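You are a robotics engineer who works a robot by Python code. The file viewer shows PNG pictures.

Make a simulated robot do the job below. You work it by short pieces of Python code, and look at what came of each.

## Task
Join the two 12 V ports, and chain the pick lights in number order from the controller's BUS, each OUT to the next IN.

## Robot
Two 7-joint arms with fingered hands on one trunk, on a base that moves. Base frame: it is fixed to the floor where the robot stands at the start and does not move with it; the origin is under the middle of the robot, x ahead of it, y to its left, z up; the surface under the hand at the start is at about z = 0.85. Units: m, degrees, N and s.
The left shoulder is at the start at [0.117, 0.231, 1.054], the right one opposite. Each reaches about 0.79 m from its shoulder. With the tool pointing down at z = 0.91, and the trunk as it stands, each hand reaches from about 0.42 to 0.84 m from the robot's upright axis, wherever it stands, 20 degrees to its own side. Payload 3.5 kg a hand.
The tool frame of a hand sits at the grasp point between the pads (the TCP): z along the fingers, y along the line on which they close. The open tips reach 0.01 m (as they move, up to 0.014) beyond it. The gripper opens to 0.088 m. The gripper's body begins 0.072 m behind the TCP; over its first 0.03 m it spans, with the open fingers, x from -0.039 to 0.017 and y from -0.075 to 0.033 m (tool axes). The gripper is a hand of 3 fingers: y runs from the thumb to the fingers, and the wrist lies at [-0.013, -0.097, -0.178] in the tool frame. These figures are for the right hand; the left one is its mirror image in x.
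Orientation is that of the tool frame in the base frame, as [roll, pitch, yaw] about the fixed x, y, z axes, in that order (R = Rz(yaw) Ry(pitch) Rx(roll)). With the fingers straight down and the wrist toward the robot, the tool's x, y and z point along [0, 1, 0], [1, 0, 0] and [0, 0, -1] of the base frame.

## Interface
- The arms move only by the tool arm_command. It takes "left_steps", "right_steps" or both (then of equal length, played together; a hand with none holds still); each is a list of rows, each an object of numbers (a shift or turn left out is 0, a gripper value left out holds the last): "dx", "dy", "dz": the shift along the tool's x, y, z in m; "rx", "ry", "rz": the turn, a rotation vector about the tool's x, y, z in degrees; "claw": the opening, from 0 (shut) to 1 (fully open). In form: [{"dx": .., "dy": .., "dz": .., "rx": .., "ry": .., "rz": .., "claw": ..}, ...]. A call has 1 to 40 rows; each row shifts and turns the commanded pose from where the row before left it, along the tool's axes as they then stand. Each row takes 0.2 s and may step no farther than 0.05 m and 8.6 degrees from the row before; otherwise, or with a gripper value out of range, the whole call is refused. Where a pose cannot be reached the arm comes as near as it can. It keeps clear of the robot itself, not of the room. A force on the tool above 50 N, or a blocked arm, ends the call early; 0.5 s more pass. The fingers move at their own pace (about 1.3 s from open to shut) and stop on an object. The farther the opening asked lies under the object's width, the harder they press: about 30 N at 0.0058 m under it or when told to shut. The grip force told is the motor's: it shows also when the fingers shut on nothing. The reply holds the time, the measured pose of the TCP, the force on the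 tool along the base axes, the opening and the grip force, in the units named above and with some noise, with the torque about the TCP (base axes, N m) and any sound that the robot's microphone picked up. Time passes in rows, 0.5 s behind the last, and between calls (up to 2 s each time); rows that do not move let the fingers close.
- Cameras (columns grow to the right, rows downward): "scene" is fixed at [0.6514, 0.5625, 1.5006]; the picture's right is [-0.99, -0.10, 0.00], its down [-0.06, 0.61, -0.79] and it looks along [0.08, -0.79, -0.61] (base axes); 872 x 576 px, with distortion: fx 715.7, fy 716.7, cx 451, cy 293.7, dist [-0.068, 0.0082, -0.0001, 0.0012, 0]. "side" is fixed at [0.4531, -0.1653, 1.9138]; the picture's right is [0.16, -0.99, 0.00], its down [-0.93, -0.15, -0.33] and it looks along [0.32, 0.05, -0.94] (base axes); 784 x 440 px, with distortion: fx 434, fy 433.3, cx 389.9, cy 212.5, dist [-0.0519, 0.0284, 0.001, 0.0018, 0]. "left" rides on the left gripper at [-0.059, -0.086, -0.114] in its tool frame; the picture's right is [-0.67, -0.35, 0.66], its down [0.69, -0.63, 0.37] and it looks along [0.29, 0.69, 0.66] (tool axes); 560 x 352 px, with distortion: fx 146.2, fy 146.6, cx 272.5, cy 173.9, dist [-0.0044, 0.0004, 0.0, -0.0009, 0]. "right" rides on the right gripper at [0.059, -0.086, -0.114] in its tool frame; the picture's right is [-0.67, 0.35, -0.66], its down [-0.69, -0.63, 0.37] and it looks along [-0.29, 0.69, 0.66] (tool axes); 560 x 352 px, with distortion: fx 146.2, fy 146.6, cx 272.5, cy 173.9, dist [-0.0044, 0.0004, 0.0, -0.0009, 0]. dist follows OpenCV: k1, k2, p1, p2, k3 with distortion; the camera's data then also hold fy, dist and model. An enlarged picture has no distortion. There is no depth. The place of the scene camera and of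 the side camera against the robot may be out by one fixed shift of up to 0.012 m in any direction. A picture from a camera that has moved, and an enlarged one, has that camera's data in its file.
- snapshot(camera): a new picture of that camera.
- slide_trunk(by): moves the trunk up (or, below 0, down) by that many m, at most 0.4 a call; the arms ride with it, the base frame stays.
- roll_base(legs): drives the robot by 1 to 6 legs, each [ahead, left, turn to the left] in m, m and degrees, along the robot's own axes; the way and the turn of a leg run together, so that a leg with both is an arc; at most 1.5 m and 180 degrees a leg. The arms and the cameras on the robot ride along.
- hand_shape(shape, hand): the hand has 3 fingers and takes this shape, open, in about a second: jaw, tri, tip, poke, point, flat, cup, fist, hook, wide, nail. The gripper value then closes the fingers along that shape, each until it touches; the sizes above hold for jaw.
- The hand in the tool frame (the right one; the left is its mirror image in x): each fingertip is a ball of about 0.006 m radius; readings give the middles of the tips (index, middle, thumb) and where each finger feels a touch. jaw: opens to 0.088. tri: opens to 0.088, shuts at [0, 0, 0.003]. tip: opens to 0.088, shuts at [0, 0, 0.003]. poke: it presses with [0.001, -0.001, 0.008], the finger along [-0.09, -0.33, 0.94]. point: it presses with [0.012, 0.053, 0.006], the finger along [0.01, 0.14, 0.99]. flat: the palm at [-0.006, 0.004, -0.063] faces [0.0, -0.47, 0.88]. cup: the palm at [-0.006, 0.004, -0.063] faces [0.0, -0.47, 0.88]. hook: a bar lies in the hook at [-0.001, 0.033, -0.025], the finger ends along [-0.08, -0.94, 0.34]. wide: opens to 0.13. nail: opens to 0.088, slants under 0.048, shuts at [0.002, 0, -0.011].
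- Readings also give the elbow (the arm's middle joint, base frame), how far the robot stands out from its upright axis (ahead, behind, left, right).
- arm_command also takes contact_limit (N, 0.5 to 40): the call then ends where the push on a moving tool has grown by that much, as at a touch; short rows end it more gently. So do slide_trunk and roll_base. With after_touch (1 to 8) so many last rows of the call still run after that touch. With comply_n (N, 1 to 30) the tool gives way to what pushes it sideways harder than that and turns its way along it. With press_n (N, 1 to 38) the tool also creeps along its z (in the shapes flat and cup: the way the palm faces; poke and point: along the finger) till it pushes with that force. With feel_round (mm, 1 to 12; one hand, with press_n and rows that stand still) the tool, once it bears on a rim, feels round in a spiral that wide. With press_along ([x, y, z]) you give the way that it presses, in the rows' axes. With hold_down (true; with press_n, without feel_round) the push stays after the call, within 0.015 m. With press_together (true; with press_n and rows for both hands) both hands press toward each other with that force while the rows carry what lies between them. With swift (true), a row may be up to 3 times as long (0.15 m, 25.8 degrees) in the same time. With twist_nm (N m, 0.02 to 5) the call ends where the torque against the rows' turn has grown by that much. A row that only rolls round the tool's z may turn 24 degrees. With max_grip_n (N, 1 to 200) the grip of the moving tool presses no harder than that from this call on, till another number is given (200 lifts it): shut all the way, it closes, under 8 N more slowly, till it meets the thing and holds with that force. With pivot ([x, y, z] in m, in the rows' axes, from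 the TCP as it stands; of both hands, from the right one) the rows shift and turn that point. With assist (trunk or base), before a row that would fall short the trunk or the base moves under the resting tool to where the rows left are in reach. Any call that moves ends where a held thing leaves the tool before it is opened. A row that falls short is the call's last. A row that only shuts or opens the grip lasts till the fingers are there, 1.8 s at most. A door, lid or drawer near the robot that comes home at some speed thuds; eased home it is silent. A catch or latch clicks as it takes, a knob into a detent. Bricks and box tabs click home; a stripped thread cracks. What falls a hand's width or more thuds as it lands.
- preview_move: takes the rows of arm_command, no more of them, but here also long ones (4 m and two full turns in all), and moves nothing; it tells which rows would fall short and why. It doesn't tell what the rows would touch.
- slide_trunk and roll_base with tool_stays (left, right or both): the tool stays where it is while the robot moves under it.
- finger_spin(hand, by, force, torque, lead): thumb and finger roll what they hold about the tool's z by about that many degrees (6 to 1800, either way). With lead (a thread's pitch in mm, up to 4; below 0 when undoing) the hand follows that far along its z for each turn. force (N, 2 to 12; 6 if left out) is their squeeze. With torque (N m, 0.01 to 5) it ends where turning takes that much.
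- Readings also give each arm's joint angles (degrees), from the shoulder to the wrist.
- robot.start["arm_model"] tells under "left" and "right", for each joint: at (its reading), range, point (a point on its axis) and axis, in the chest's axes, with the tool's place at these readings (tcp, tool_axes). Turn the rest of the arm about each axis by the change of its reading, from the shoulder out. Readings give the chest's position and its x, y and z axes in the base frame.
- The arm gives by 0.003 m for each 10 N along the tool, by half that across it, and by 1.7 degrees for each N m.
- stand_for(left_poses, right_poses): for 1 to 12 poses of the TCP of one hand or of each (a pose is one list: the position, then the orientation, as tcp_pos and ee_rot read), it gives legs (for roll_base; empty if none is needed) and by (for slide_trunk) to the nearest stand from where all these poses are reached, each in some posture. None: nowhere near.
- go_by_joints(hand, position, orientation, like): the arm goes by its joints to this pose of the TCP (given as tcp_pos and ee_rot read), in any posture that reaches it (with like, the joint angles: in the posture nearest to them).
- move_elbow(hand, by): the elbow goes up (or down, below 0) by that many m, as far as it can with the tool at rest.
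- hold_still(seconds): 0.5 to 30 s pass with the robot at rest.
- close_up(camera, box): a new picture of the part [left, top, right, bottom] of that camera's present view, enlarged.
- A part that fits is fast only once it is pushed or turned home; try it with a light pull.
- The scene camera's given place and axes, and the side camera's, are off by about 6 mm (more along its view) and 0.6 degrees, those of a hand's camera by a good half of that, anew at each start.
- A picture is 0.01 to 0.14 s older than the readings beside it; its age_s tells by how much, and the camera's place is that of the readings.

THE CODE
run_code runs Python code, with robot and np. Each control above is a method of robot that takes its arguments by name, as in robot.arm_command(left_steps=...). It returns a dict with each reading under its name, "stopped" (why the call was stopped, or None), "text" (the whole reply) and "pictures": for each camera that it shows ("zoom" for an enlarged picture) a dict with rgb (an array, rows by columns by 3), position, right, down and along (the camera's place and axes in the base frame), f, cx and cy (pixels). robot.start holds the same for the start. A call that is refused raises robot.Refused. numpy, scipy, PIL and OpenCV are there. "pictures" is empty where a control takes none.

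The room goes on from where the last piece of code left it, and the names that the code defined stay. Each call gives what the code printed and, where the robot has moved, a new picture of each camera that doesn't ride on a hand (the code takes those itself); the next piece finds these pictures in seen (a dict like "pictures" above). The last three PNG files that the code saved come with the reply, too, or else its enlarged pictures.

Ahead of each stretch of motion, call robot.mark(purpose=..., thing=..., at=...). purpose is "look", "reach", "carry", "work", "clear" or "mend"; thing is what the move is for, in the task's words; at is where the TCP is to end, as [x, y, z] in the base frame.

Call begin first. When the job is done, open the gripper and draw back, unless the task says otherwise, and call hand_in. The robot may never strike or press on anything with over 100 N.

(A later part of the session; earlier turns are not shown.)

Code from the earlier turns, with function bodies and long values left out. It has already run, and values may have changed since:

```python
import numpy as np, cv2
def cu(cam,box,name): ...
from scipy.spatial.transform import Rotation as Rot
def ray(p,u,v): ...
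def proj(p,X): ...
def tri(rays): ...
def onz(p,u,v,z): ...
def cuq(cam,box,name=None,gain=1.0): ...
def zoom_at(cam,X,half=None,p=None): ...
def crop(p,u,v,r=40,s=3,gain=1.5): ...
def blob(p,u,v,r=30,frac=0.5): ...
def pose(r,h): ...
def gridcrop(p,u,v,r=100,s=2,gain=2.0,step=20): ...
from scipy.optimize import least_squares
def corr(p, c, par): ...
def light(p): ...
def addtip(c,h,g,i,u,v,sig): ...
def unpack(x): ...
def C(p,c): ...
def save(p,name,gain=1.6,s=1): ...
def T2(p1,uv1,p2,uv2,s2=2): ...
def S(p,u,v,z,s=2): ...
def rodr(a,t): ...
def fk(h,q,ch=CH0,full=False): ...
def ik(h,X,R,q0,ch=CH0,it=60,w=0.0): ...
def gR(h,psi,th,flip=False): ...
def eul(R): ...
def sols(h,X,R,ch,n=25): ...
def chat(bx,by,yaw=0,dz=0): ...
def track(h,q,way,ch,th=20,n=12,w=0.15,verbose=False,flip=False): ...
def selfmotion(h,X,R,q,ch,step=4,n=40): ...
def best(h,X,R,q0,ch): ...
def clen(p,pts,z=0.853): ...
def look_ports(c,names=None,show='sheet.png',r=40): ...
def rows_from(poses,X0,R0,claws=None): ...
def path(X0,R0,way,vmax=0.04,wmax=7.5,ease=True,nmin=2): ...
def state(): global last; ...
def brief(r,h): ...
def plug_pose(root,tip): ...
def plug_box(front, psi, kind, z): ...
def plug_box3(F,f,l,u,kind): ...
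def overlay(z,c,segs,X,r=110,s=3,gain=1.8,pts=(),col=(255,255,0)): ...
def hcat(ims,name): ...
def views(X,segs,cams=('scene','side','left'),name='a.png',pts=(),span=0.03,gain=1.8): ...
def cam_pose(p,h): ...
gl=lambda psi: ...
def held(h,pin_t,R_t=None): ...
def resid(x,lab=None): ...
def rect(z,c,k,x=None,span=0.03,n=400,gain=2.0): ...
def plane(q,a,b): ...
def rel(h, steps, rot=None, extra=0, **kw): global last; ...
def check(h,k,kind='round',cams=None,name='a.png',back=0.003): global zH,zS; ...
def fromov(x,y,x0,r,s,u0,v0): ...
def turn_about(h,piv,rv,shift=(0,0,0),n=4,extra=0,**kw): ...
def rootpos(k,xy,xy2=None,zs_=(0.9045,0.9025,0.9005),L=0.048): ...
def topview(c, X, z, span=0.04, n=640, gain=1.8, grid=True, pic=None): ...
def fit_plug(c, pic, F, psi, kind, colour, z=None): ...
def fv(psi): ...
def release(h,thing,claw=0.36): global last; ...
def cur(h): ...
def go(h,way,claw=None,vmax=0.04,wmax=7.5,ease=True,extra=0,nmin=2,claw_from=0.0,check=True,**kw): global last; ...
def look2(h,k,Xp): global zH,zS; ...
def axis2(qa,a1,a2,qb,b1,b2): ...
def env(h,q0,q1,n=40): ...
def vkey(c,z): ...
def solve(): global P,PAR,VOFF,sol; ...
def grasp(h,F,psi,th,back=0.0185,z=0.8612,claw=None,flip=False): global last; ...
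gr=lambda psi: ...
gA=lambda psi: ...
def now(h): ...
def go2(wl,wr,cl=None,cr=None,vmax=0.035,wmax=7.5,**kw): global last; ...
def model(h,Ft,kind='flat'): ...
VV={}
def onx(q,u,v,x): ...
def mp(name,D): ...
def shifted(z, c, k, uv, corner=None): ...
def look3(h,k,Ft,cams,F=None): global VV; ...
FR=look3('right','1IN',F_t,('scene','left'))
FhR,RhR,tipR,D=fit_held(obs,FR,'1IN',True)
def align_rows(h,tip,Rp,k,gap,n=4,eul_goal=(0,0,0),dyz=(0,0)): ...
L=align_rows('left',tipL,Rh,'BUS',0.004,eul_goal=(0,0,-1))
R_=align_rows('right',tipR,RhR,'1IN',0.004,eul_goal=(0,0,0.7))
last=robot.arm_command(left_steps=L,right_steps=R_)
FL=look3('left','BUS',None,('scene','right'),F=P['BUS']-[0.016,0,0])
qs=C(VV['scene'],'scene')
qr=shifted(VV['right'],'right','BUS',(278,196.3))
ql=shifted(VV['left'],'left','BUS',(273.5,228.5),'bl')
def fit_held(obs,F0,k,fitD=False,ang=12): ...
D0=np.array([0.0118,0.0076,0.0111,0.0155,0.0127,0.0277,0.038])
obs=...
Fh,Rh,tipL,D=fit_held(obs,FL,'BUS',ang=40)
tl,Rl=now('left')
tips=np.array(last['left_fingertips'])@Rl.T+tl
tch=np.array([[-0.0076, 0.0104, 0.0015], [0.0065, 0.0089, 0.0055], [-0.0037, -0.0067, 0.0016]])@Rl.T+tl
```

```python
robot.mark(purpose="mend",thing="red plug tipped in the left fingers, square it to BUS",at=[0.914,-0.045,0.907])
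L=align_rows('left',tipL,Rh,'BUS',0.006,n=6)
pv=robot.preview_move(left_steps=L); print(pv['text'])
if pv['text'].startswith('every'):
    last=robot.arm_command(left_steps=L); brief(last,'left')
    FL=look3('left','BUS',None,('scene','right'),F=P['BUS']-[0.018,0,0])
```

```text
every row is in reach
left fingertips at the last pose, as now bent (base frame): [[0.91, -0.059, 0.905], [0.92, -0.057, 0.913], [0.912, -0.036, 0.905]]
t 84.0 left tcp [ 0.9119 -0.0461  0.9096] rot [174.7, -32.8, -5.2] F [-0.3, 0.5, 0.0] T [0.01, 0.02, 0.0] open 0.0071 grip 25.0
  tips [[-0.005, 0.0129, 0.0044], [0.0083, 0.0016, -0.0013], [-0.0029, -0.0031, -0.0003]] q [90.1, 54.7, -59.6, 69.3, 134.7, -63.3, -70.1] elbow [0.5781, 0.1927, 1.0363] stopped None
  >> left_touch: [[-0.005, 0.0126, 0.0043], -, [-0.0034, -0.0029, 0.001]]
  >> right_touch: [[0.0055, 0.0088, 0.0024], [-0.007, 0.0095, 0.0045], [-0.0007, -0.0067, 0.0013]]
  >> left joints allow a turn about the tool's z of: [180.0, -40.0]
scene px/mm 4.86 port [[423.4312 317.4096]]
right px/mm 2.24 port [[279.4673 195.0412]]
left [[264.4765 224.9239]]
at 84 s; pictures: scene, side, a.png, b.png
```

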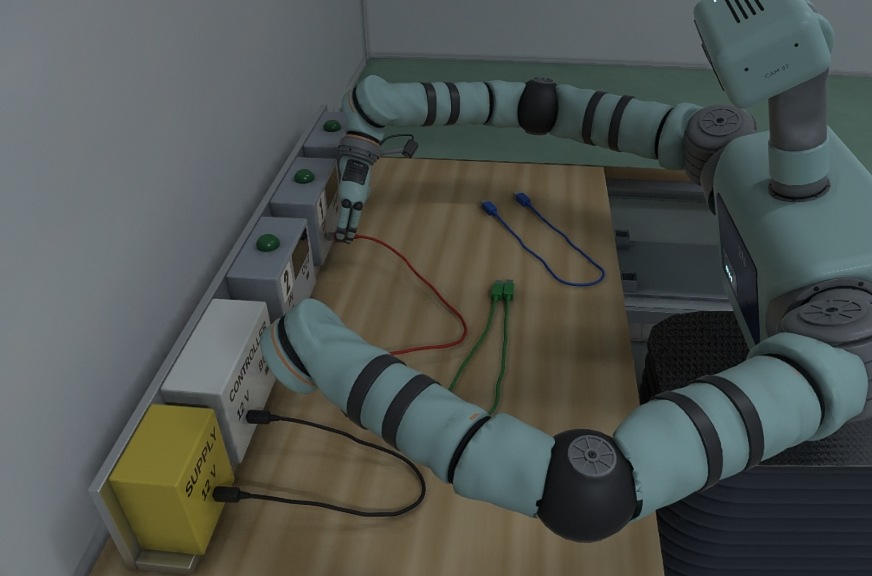

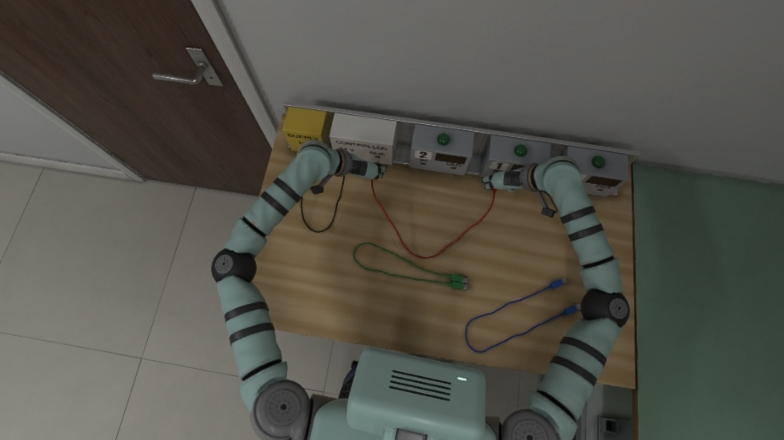

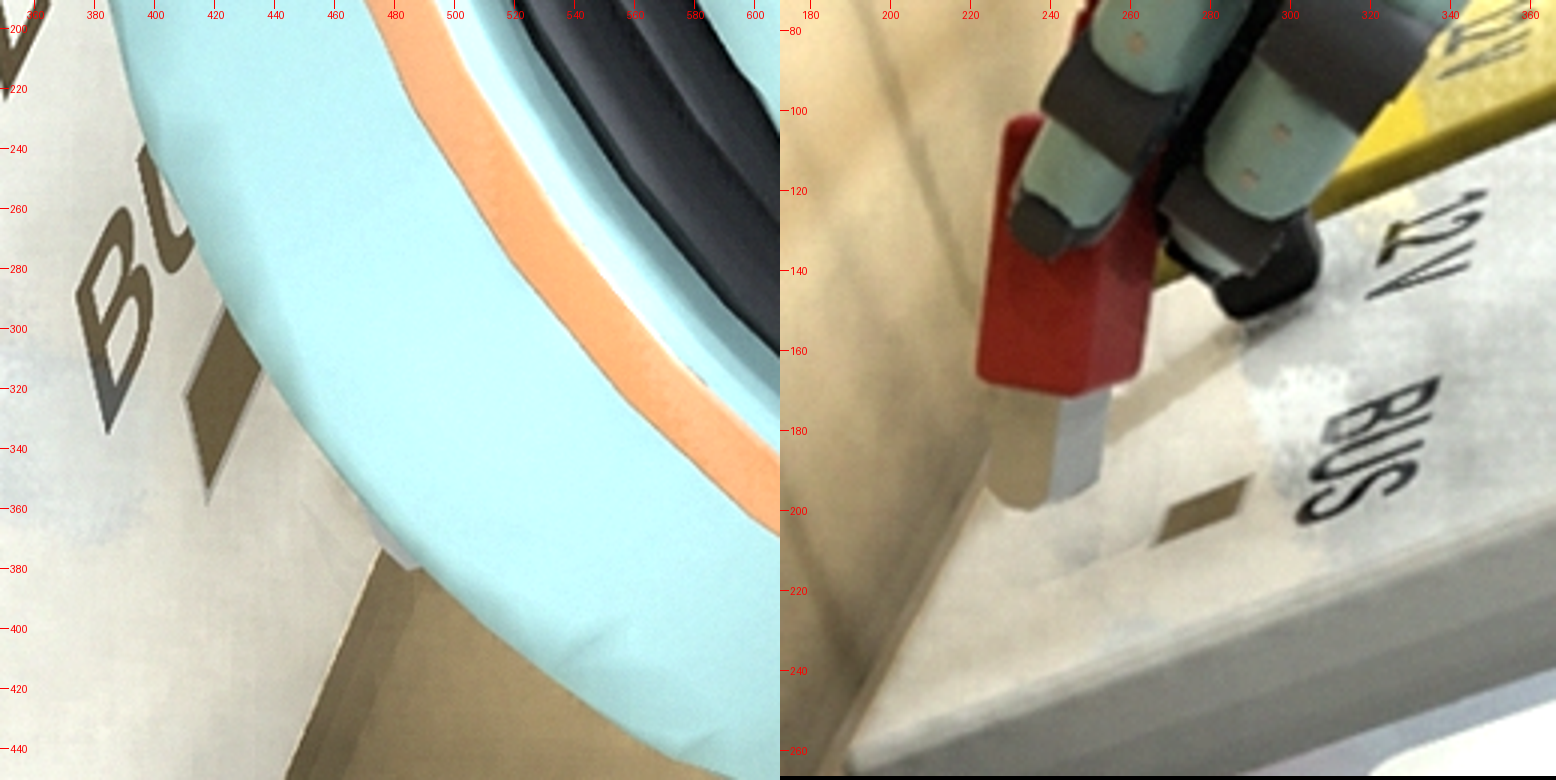

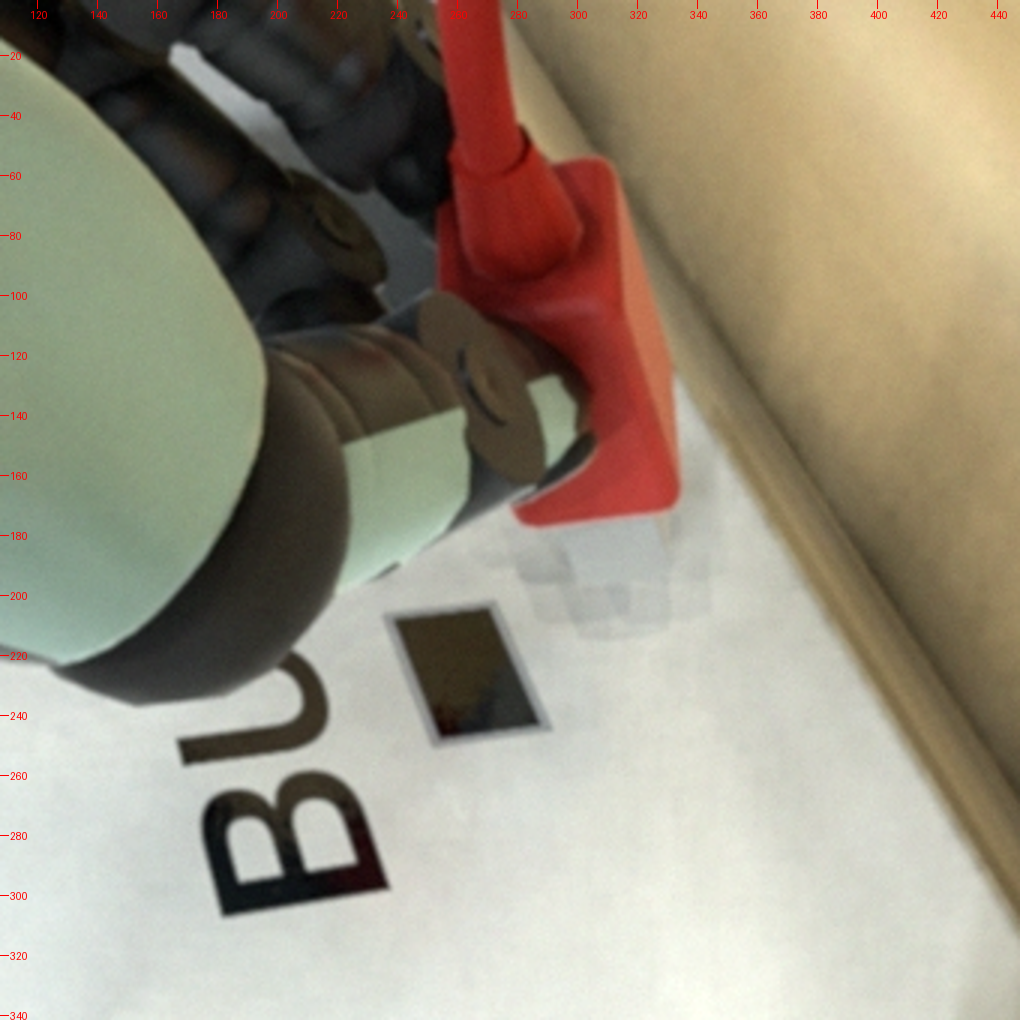

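```python
robot.mark(purpose="mend",thing="red plug slipped in the left fingers, set it down to grip anew",at=[0.882,-0.044,0.864])
Rs=gR('left',0,35)
r=go('left',[([0.897,-0.044,0.885],Rs),([0.882,-0.044,0.8645],Rs)],vmax=0.01,ease=False,contact_limit=5)
zs=views(np.array([0.89,-0.048,0.857]),[],cams=('right','left','scene'),span=0.04)
```

```text
6 rows; aim [ 0.882  -0.044   0.8645] [180. -35.   0.]
t 87.2 left tcp [ 0.8842 -0.0439  0.8703] rot [179.7, -35.1, -0.1] F [-0.1, 0.1, 2.1] T [-0.05, -0.04, 0.01] open 0.0058 grip 24.9
  tips [[-0.0027, 0.0119, 0.0025], [0.0089, -0.0006, -0.0015], [-0.0011, -0.0048, 0.0009]] q [88.8, 61.6, -68.2, 86.7, 114.8, -45.7, -55.6] elbow [0.5569, 0.2247, 1.0395] stopped stopped in row 6 (left hand): the force on the tool changed by as much as was asked; the commanded pose now lies on the row's line, as far along as the tool got
  >> left_touch: [[-0.0029, 0.0112, 0.0024], [0.0046, -0.0029, 0.0031], [-0.0014, -0.0043, 0.0012]]
  >> right_touch: [[0.0065, 0.0087, 0.0034], [-0.0081, 0.0085, 0.0036], [0.0006, -0.0069, 0.0021]]
  >> left joints allow a turn about the tool's z of: [210.0, -20.0]
  >> stopped in row 6 (left hand): the force on the tool changed by as much as was asked; the commanded pose now lies on the row's line, as far along as the tool got
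at 87 s; pictures: scene, side, a.png
```

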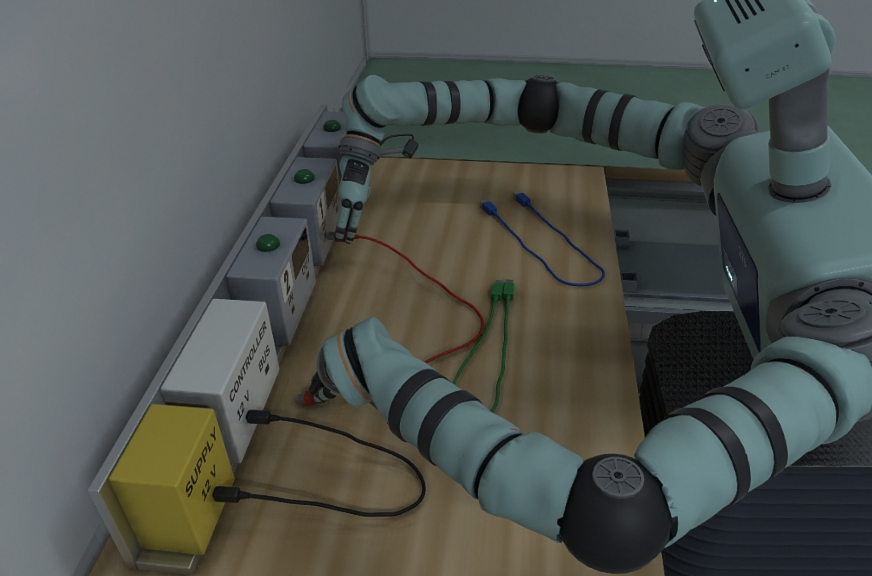

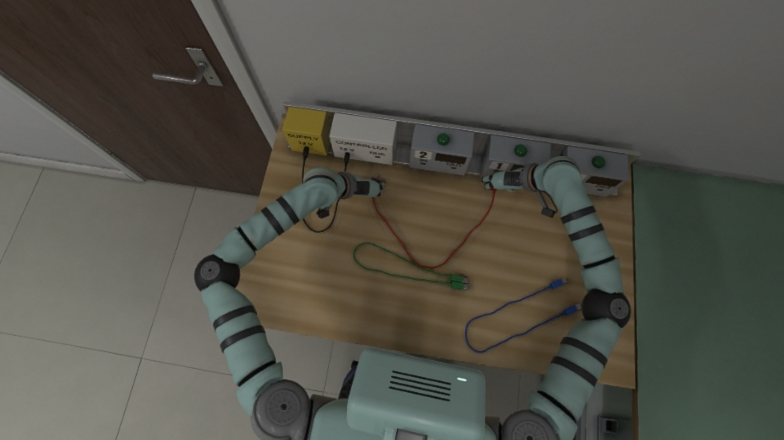

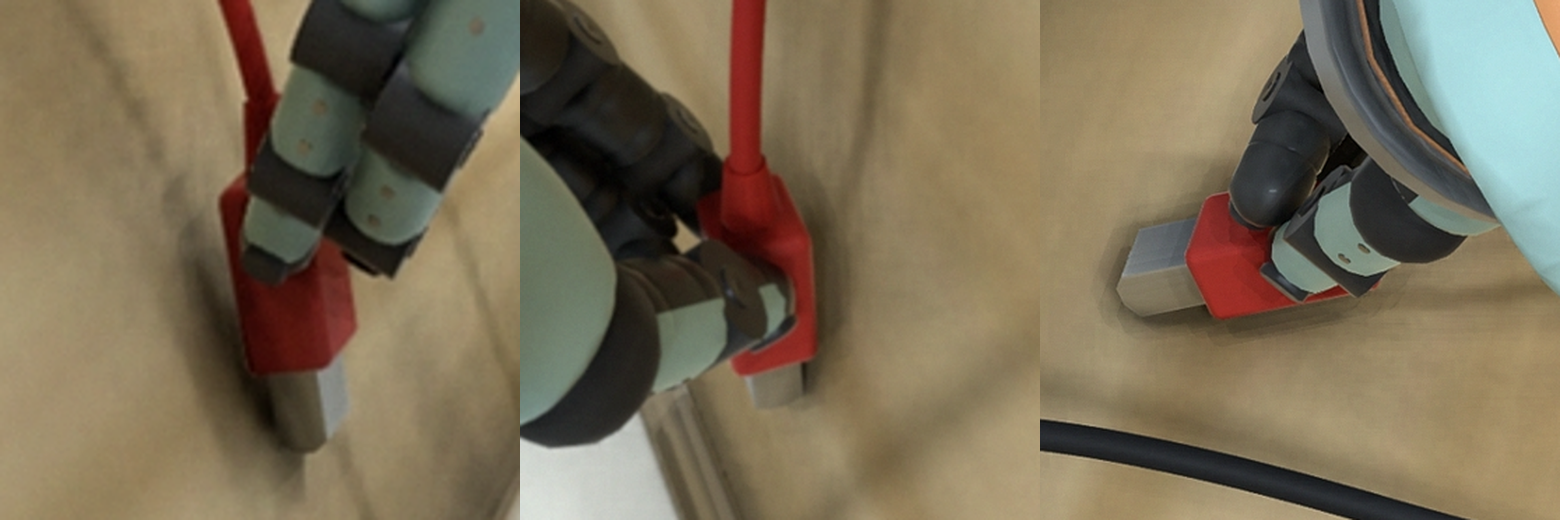

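```python
last=robot.arm_command(left_steps=[dict(claw=0.42)]); brief(last,'left')
zs=views(np.array([0.89,-0.048,0.857]),[],cams=('right','left','scene'),span=0.04,name='c.png')
FR=look3('right','1IN',None,('scene','left'),F=P['1IN']-[0.016,0,0])
print(last['right_fingertips'])
```

```text
t 88.6 left tcp [ 0.8859 -0.0432  0.8697] rot [179.8, -34.9, -0.2] F [0.3, -0.2, 0.1] T [0.03, -0.02, -0.02] open 0.0358 grip 0.1
  tips [[-0.0049, 0.0249, 0.0036], [0.0084, 0.023, 0.003], [-0.0001, -0.0246, 0.0021]] q [88.8, 61.5, -68.3, 86.6, 114.9, -45.8, -55.6] elbow [0.5548, 0.2218, 1.0389] stopped None
  >> left_mean force: [-0.31, 0.09, 0.63]
  >> right_mean force: [-0.11, 0.03, -0.08]
  >> right_touch: [[0.0057, 0.0089, 0.0029], [-0.0078, 0.0074, 0.0033], [0.0006, -0.0072, 0.0023]]
  >> left joints allow a turn about the tool's z of: [210.0, -20.0]
scene px/mm 3.83 port [[425.8821 330.8611]]
left px/mm 2.23 port [[281.9962 191.6422]]
right [[296.1995 197.4149]]
[[0.0063, 0.0103, 0.0031], [-0.009, 0.0105, 0.0034], [0.001, -0.011, 0.0017]]
at 89 s; pictures: scene, side, c.png, a.png, b.png
```

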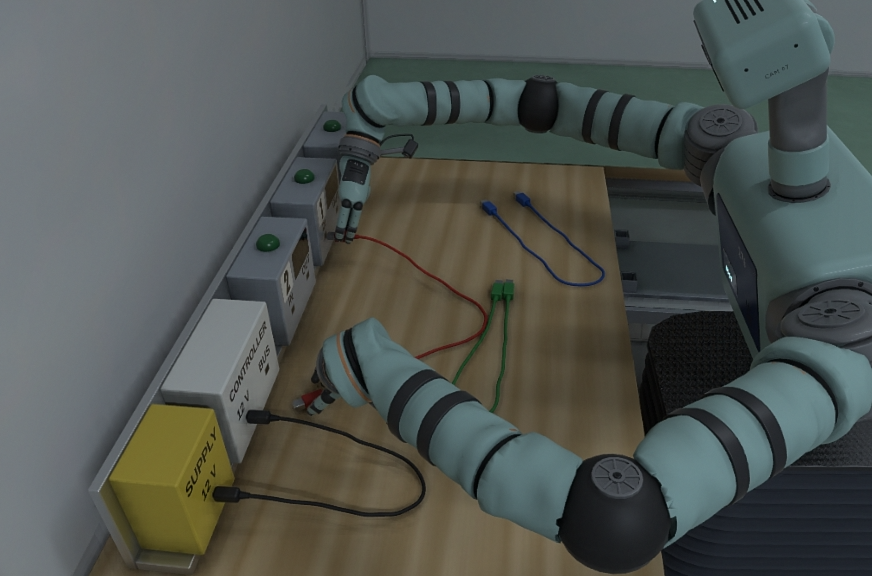

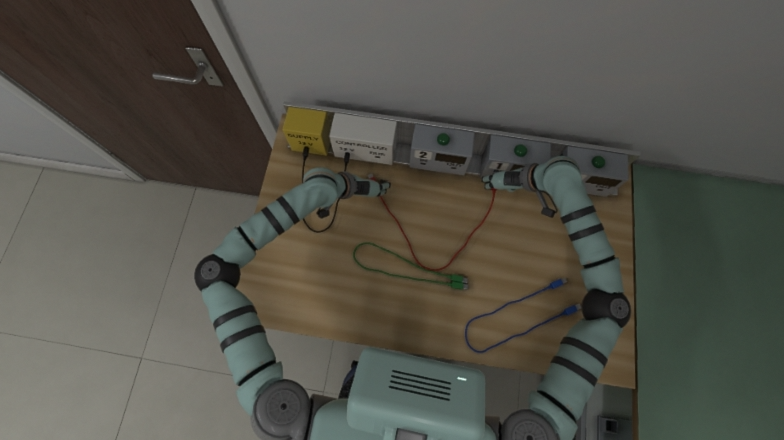

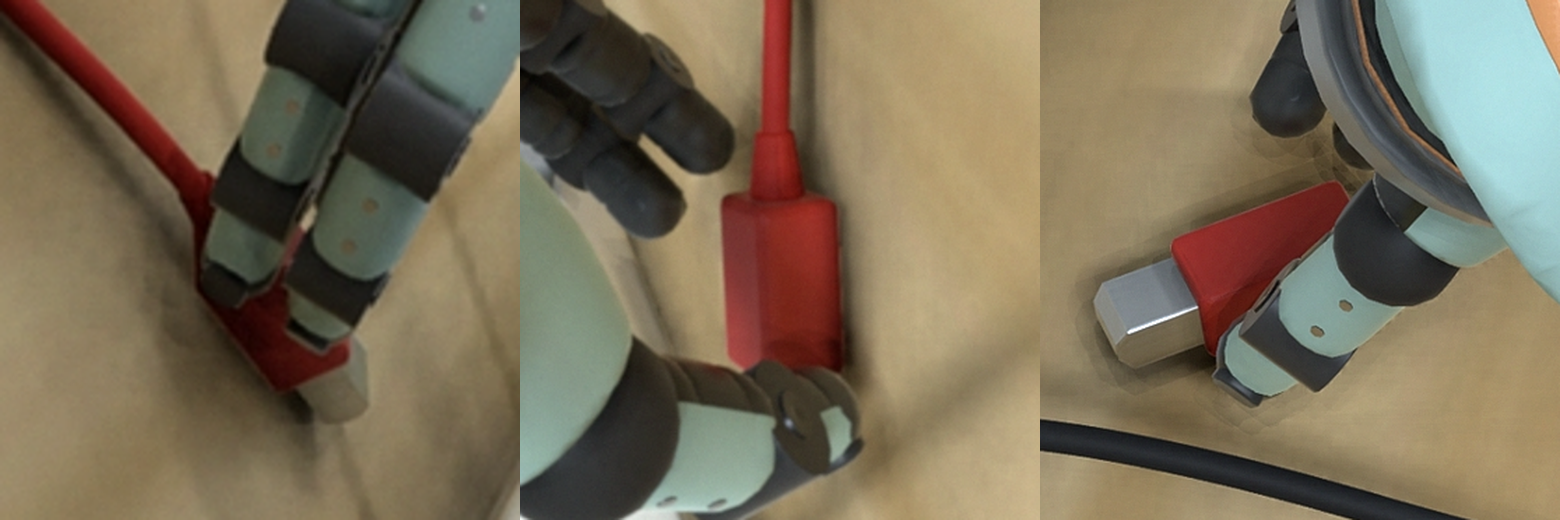

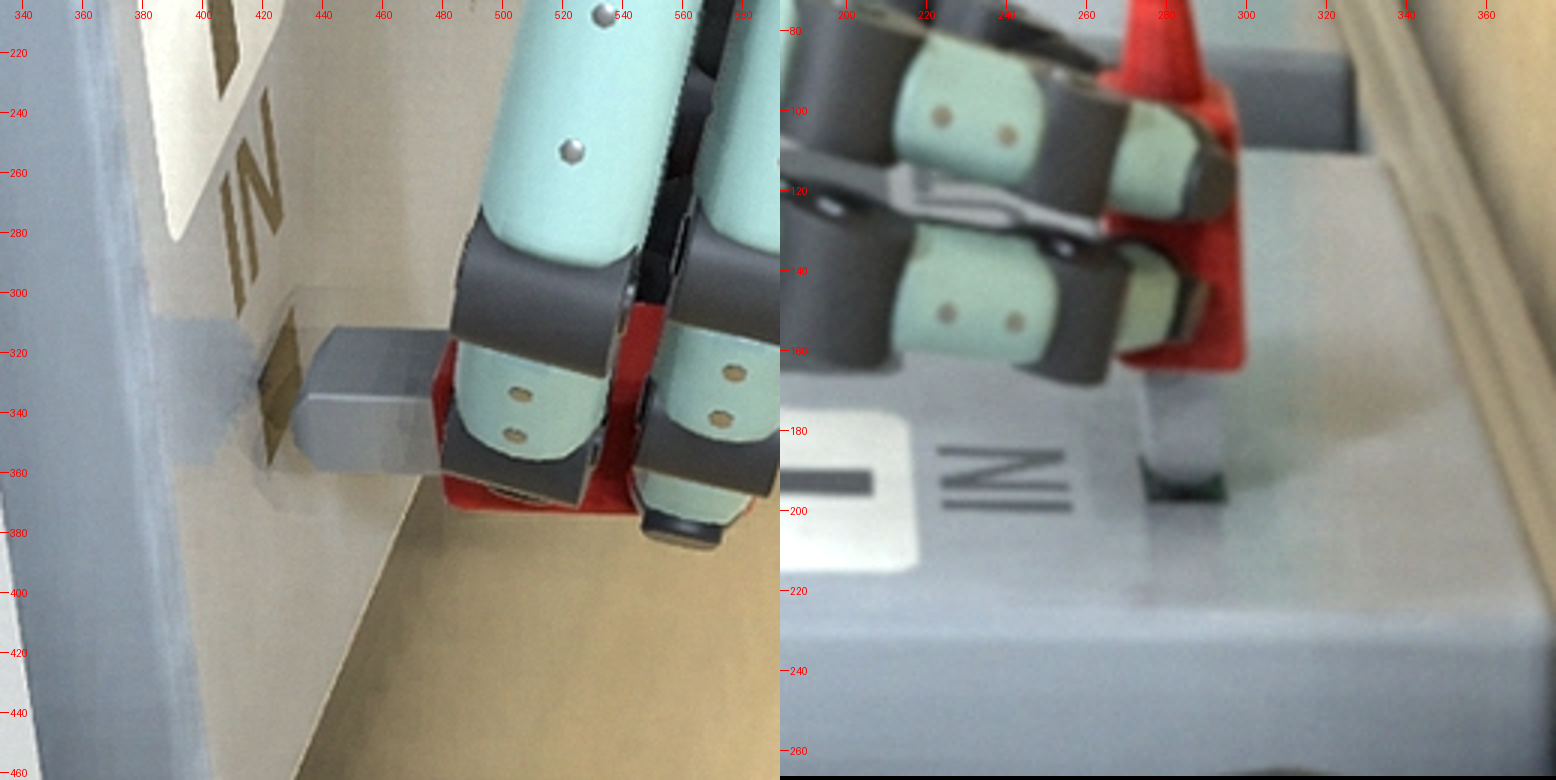

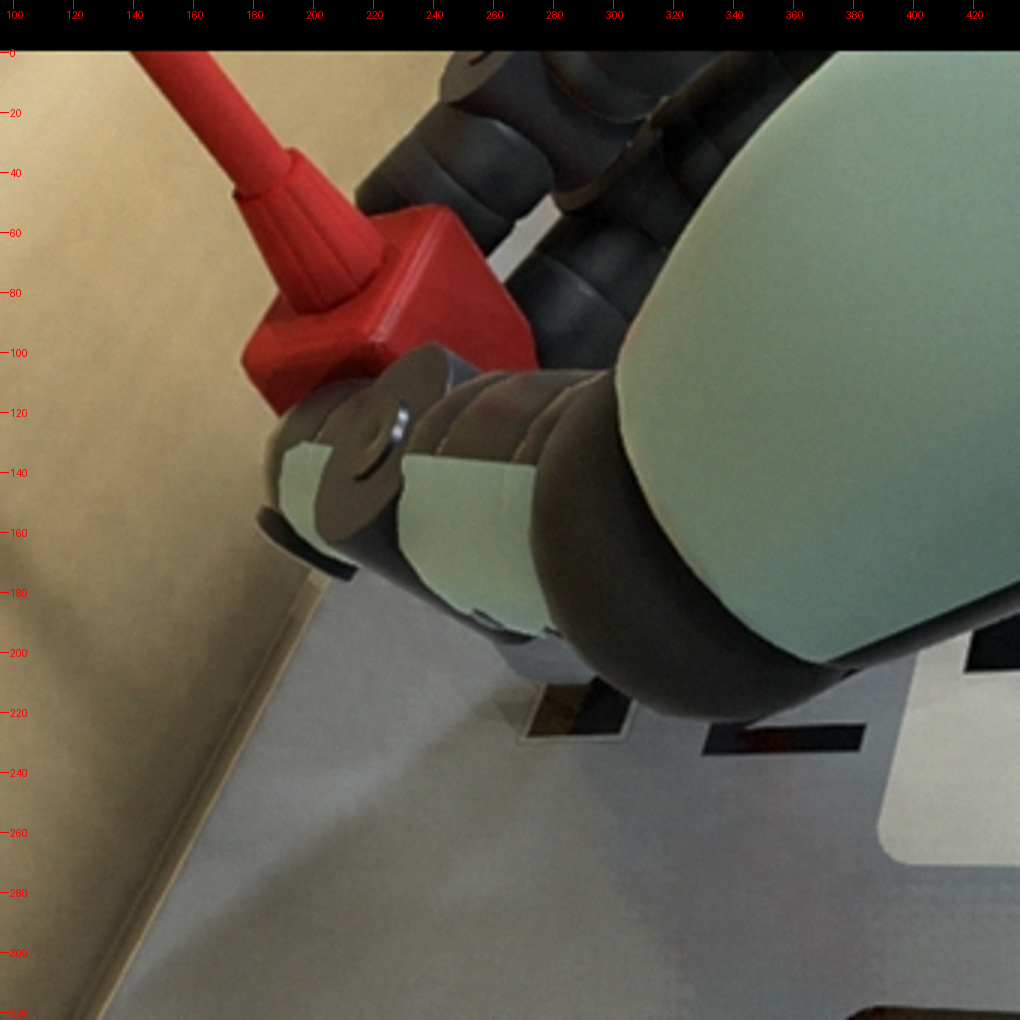

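```python
qs=C(VV['scene'],'scene'); ql=shifted(VV['left'],'left','1IN',(275,198),'tl'); qr=shifted(VV['right'],'right','1IN',(271,228),'br')
obs=[(qs,.0003,{'ctl':(435,334),'ctr':(445,311.5),'cbl':(438,359),'fbl':(482,371)}),
     (ql,.0004,{'ctl':(276.5,190),'cbl':(293,190),'fbl':(299,164),'rbl':(298,100)}),
     (qr,.0006,{'rtl':(244,52),'rtr':(220,96),'rbr':(177,102),'root':(183,40),'cbr':(266,207)})]
FhR,RhR,tipR,D=fit_held(obs,FR,'1IN')
```

```text
left shift mm [-0.2 -0.1  1. ]
right shift mm [-1.   1.6  0.3]
roll,pitch(down),yaw [ 1.  -0.2  2. ] +- [1.7 0.6 0.8] port - tip end mm [ 3.3 -1.8 -0. ] +- [0.2 0.3 0.2] chi2 13.8 23
[ 0.1  0.6 -0.6 -0.2  0.1  0.1 -0.4 -0.3 -0.4 -1.4  1.2 -0.7 -0.3  0.8 -1.3  1.5 -0.5 -0.8 -0.8 -0.1 -0.7  0.  -0.  -0.2  1.   0.4]
at 89 s; pictures: none, as the robot has not moved
```

```python
robot.mark(purpose="work",thing="red plug into light 1 IN",at=[0.933,-0.359,0.906])
t0,_=now('right')
rel('right',[[0.0008,-0.001,0],[0.0012,-0.0006,0]]+[[0.002,0,0]]*6,contact_limit=5)
print('moved',now('right')[0]-t0)
FR=look3('right','1IN',None,('scene','left'),F=P['1IN']-[0.016,0,0])
```

```text
t 90.8 right tcp [ 0.9262 -0.3579  0.9062] rot [176.9, 15.7, -178.1] F [-2.0, -0.5, -0.3] T [0.0, 0.02, -0.04] open 0.0101 grip 25.0
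  tips [[0.0063, 0.0103, 0.0031], [-0.009, 0.0105, 0.0034], [0.0019, -0.0106, 0.0023]] q [93.1, 52.8, -58.6, 56.7, 139.5, -82.1, -51.9] elbow [0.6246, -0.5649, 1.0452] stopped stopped in row 8 (right hand): the force on the tool changed by as much as was asked; the commanded pose now lies on the row's line, as far along as the tool got
  >> right_touch: [[0.0063, 0.0093, 0.0033], [-0.0087, 0.007, 0.0039], [0.0016, -0.0085, 0.0017]]
  >> right joints allow a turn about the tool's z of: [200.0, -30.0]
  >> stopped in row 8 (right hand): the force on the tool changed by as much as was asked; the commanded pose now lies on the row's line, as far along as the tool got
moved [ 0.0102 -0.0008  0.0003]
scene px/mm 3.83 port [[425.8821 330.8611]]
left px/mm 2.23 port [[281.0931 191.7432]]
right [[295.556  200.5909]]
at 91 s; pictures: scene, side, a.png, b.png
```

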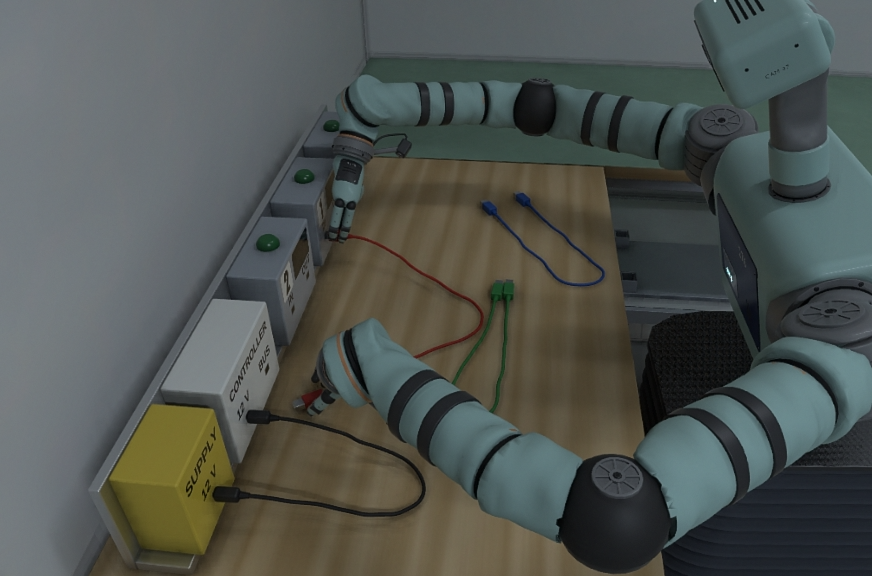

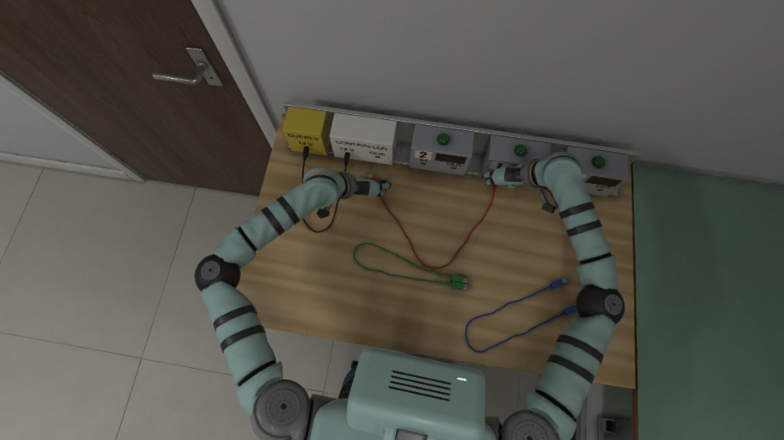

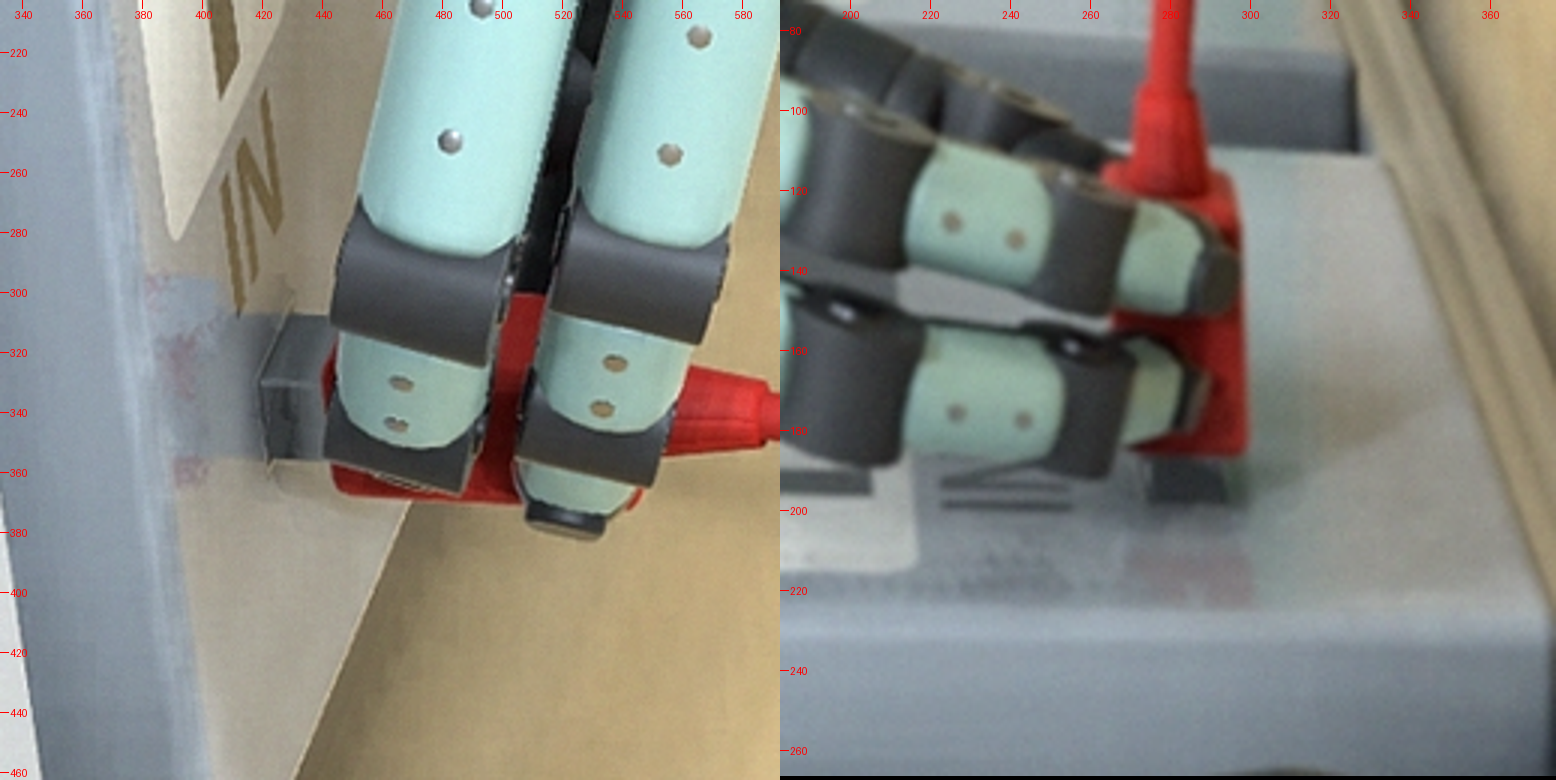

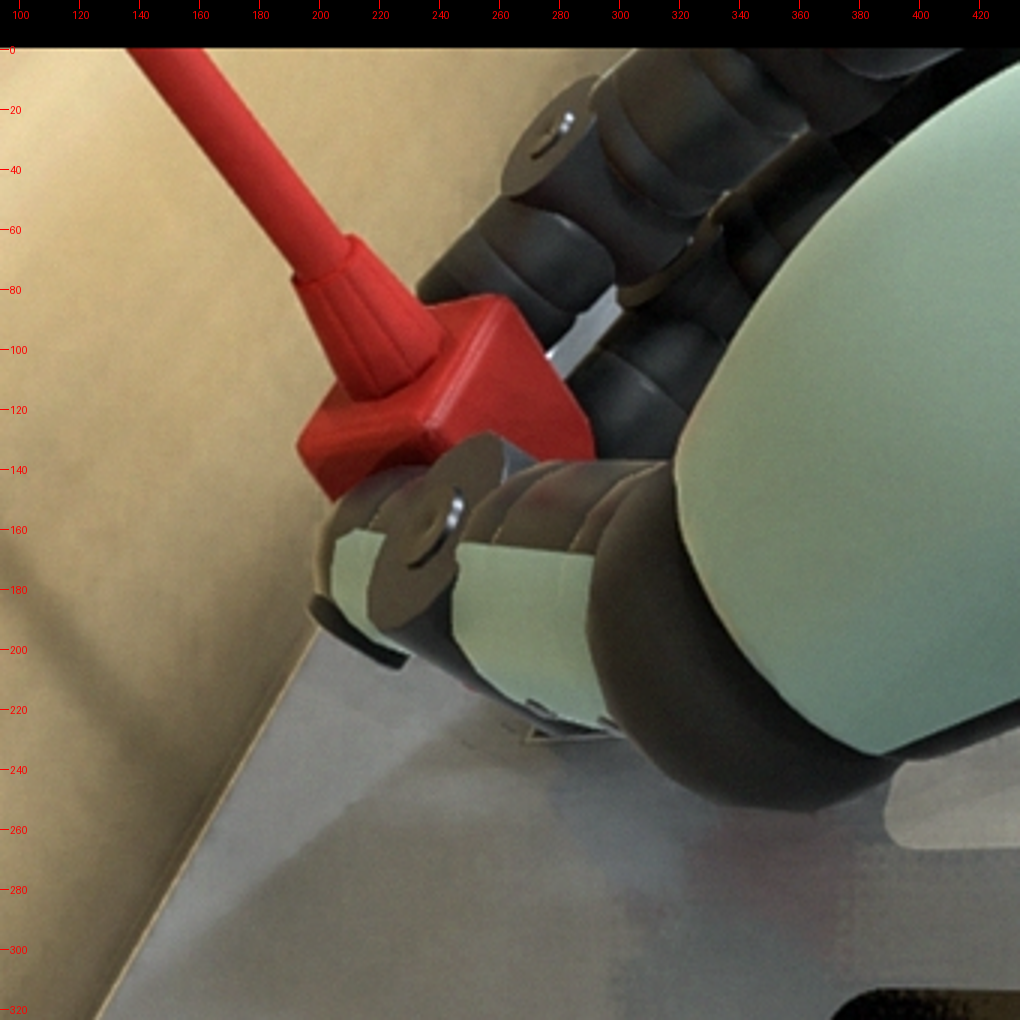

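```python
def home(h,k,thing,n=7,lim=14,dy=0):
    t0,_=now(h)
    rel(h,[[0.002,dy,0]]*n,contact_limit=lim)
    print('moved',now(h)[0]-t0)
    return 'snap' in last['text']
def tug(h,thing):
    Fx=last[h+'_wrist_force'][0]; d=max(0.0015,(2.5-Fx)*0.00045)
    t,_=pose(last,h); robot.mark(purpose="work",thing="light pull on "+thing,at=[float(v) for v in t-[d,0,0]])
    rel(h,[[-d*0.4,0,0],[-d*0.4,0,0],[-d*0.2,0,0]],extra=2)
def seat(k,cams,name='a.png'):
    views(P[k]-[0.012,0,0],plug_box(P[k],0,'flat',P[k][2])[:12],cams=cams,name=name,pts=[P[k]],span=0.028,gain=2.1)
ok=home('right','1IN','red plug'); seat('1IN',('scene','left','right'),'a.png')
if ok: tug('right','the red plug in light 1 IN'); seat('1IN',('scene','left','right'),'b.png')
```

```text
t 92.5 right tcp [ 0.9287 -0.3593  0.907 ] rot [176.9, 15.7, -177.9] F [-6.2, 0.3, -0.6] T [0.02, 0.02, 0.02] open 0.0104 grip 25.3
  tips [[0.006, 0.0115, 0.0033], [-0.0081, 0.01, 0.0028], [0.0025, -0.0097, 0.0022]] q [93.6, 51.4, -58.3, 53.9, 139.8, -83.4, -52.8] elbow [0.6269, -0.5587, 1.0413] stopped stopped in row 6 (right hand): the force on the tool changed by as much as was asked; the commanded pose now lies on the row's line, as far along as the tool got
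  >> right_touch: [[0.0066, 0.0079, 0.0019], [-0.0079, 0.0074, 0.0034], [0.0029, -0.007, 0.0018]]
  >> right joints allow a turn about the tool's z of: [170.0, -20.0]
  >> stopped in row 6 (right hand): the force on the tool changed by as much as was asked; the commanded pose now lies on the row's line, as far along as the tool got
moved [ 0.0033 -0.0001  0.0007]
at 93 s; pictures: scene, side, a.png
```

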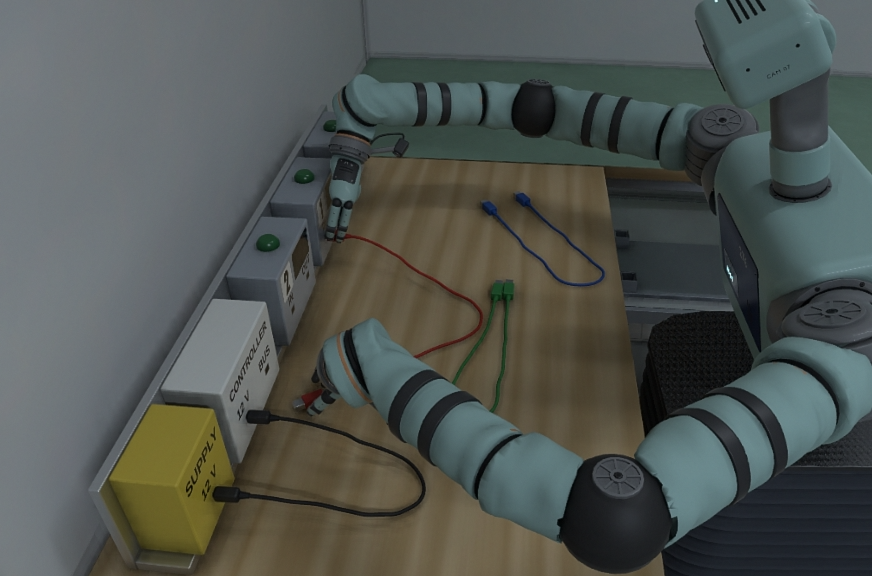

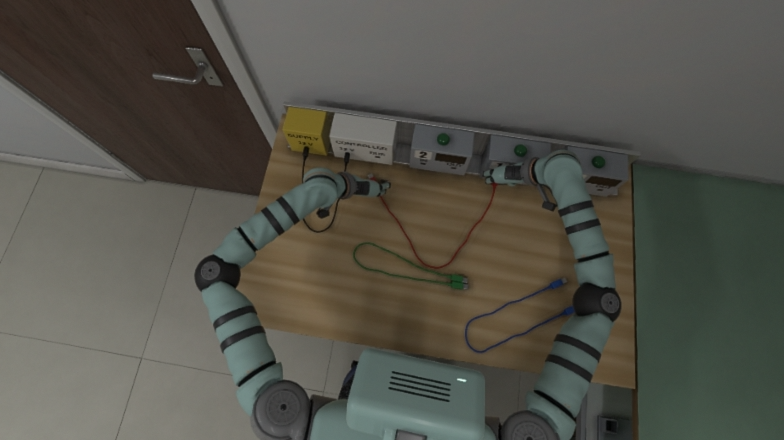

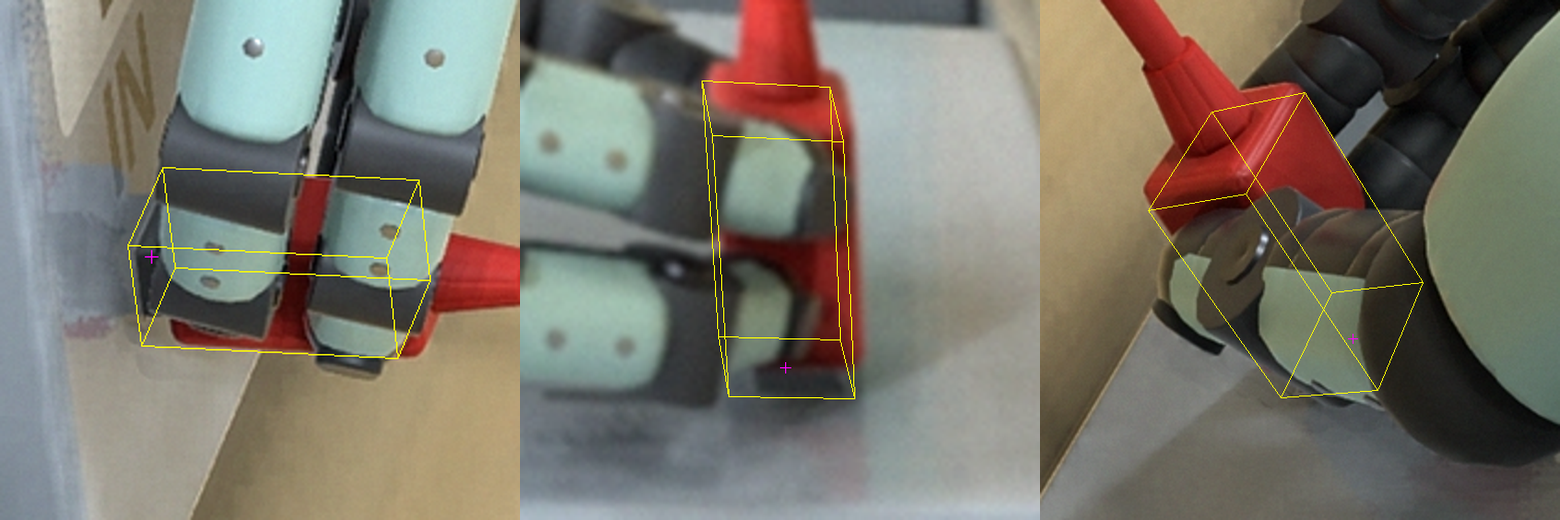

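```python
robot.mark(purpose="work",thing="red plug into light 1 IN",at=[0.934,-0.359,0.907])
ok=home('right','1IN','red plug',n=7,lim=19); seat('1IN',('scene','left','right'),'a.png')
```

```text
t 94.5 right tcp [ 0.9345 -0.3574  0.908 ] rot [176.9, 15.5, -177.8] F [-12.2, -0.3, -0.7] T [-0.02, 0.06, 0.02] open 0.0106 grip 25.3
  tips [[0.0106, 0.0113, 0.0031], [-0.0091, 0.0104, 0.0027], [0.0053, -0.0107, 0.0018]] q [94.5, 49.3, -57.8, 49.5, 140.1, -85.4, -54.0] elbow [0.6284, -0.5465, 1.0424] stopped stopped in row 7 (right hand): the force on the tool changed by as much as was asked; the commanded pose now lies on the row's line, as far along as the tool got
  >> right_touch: [[0.0105, 0.0084, 0.0025], [-0.0109, 0.008, 0.0061], [0.0055, -0.0079, 0.0024]]
  >> right joints allow a turn about the tool's z of: [170.0, -10.0]
  >> heard: snap
  >> stopped in row 7 (right hand): the force on the tool changed by as much as was asked; the commanded pose now lies on the row's line, as far along as the tool got
moved [0.0067 0.001  0.0007]
at 95 s; pictures: scene, side, a.png
```

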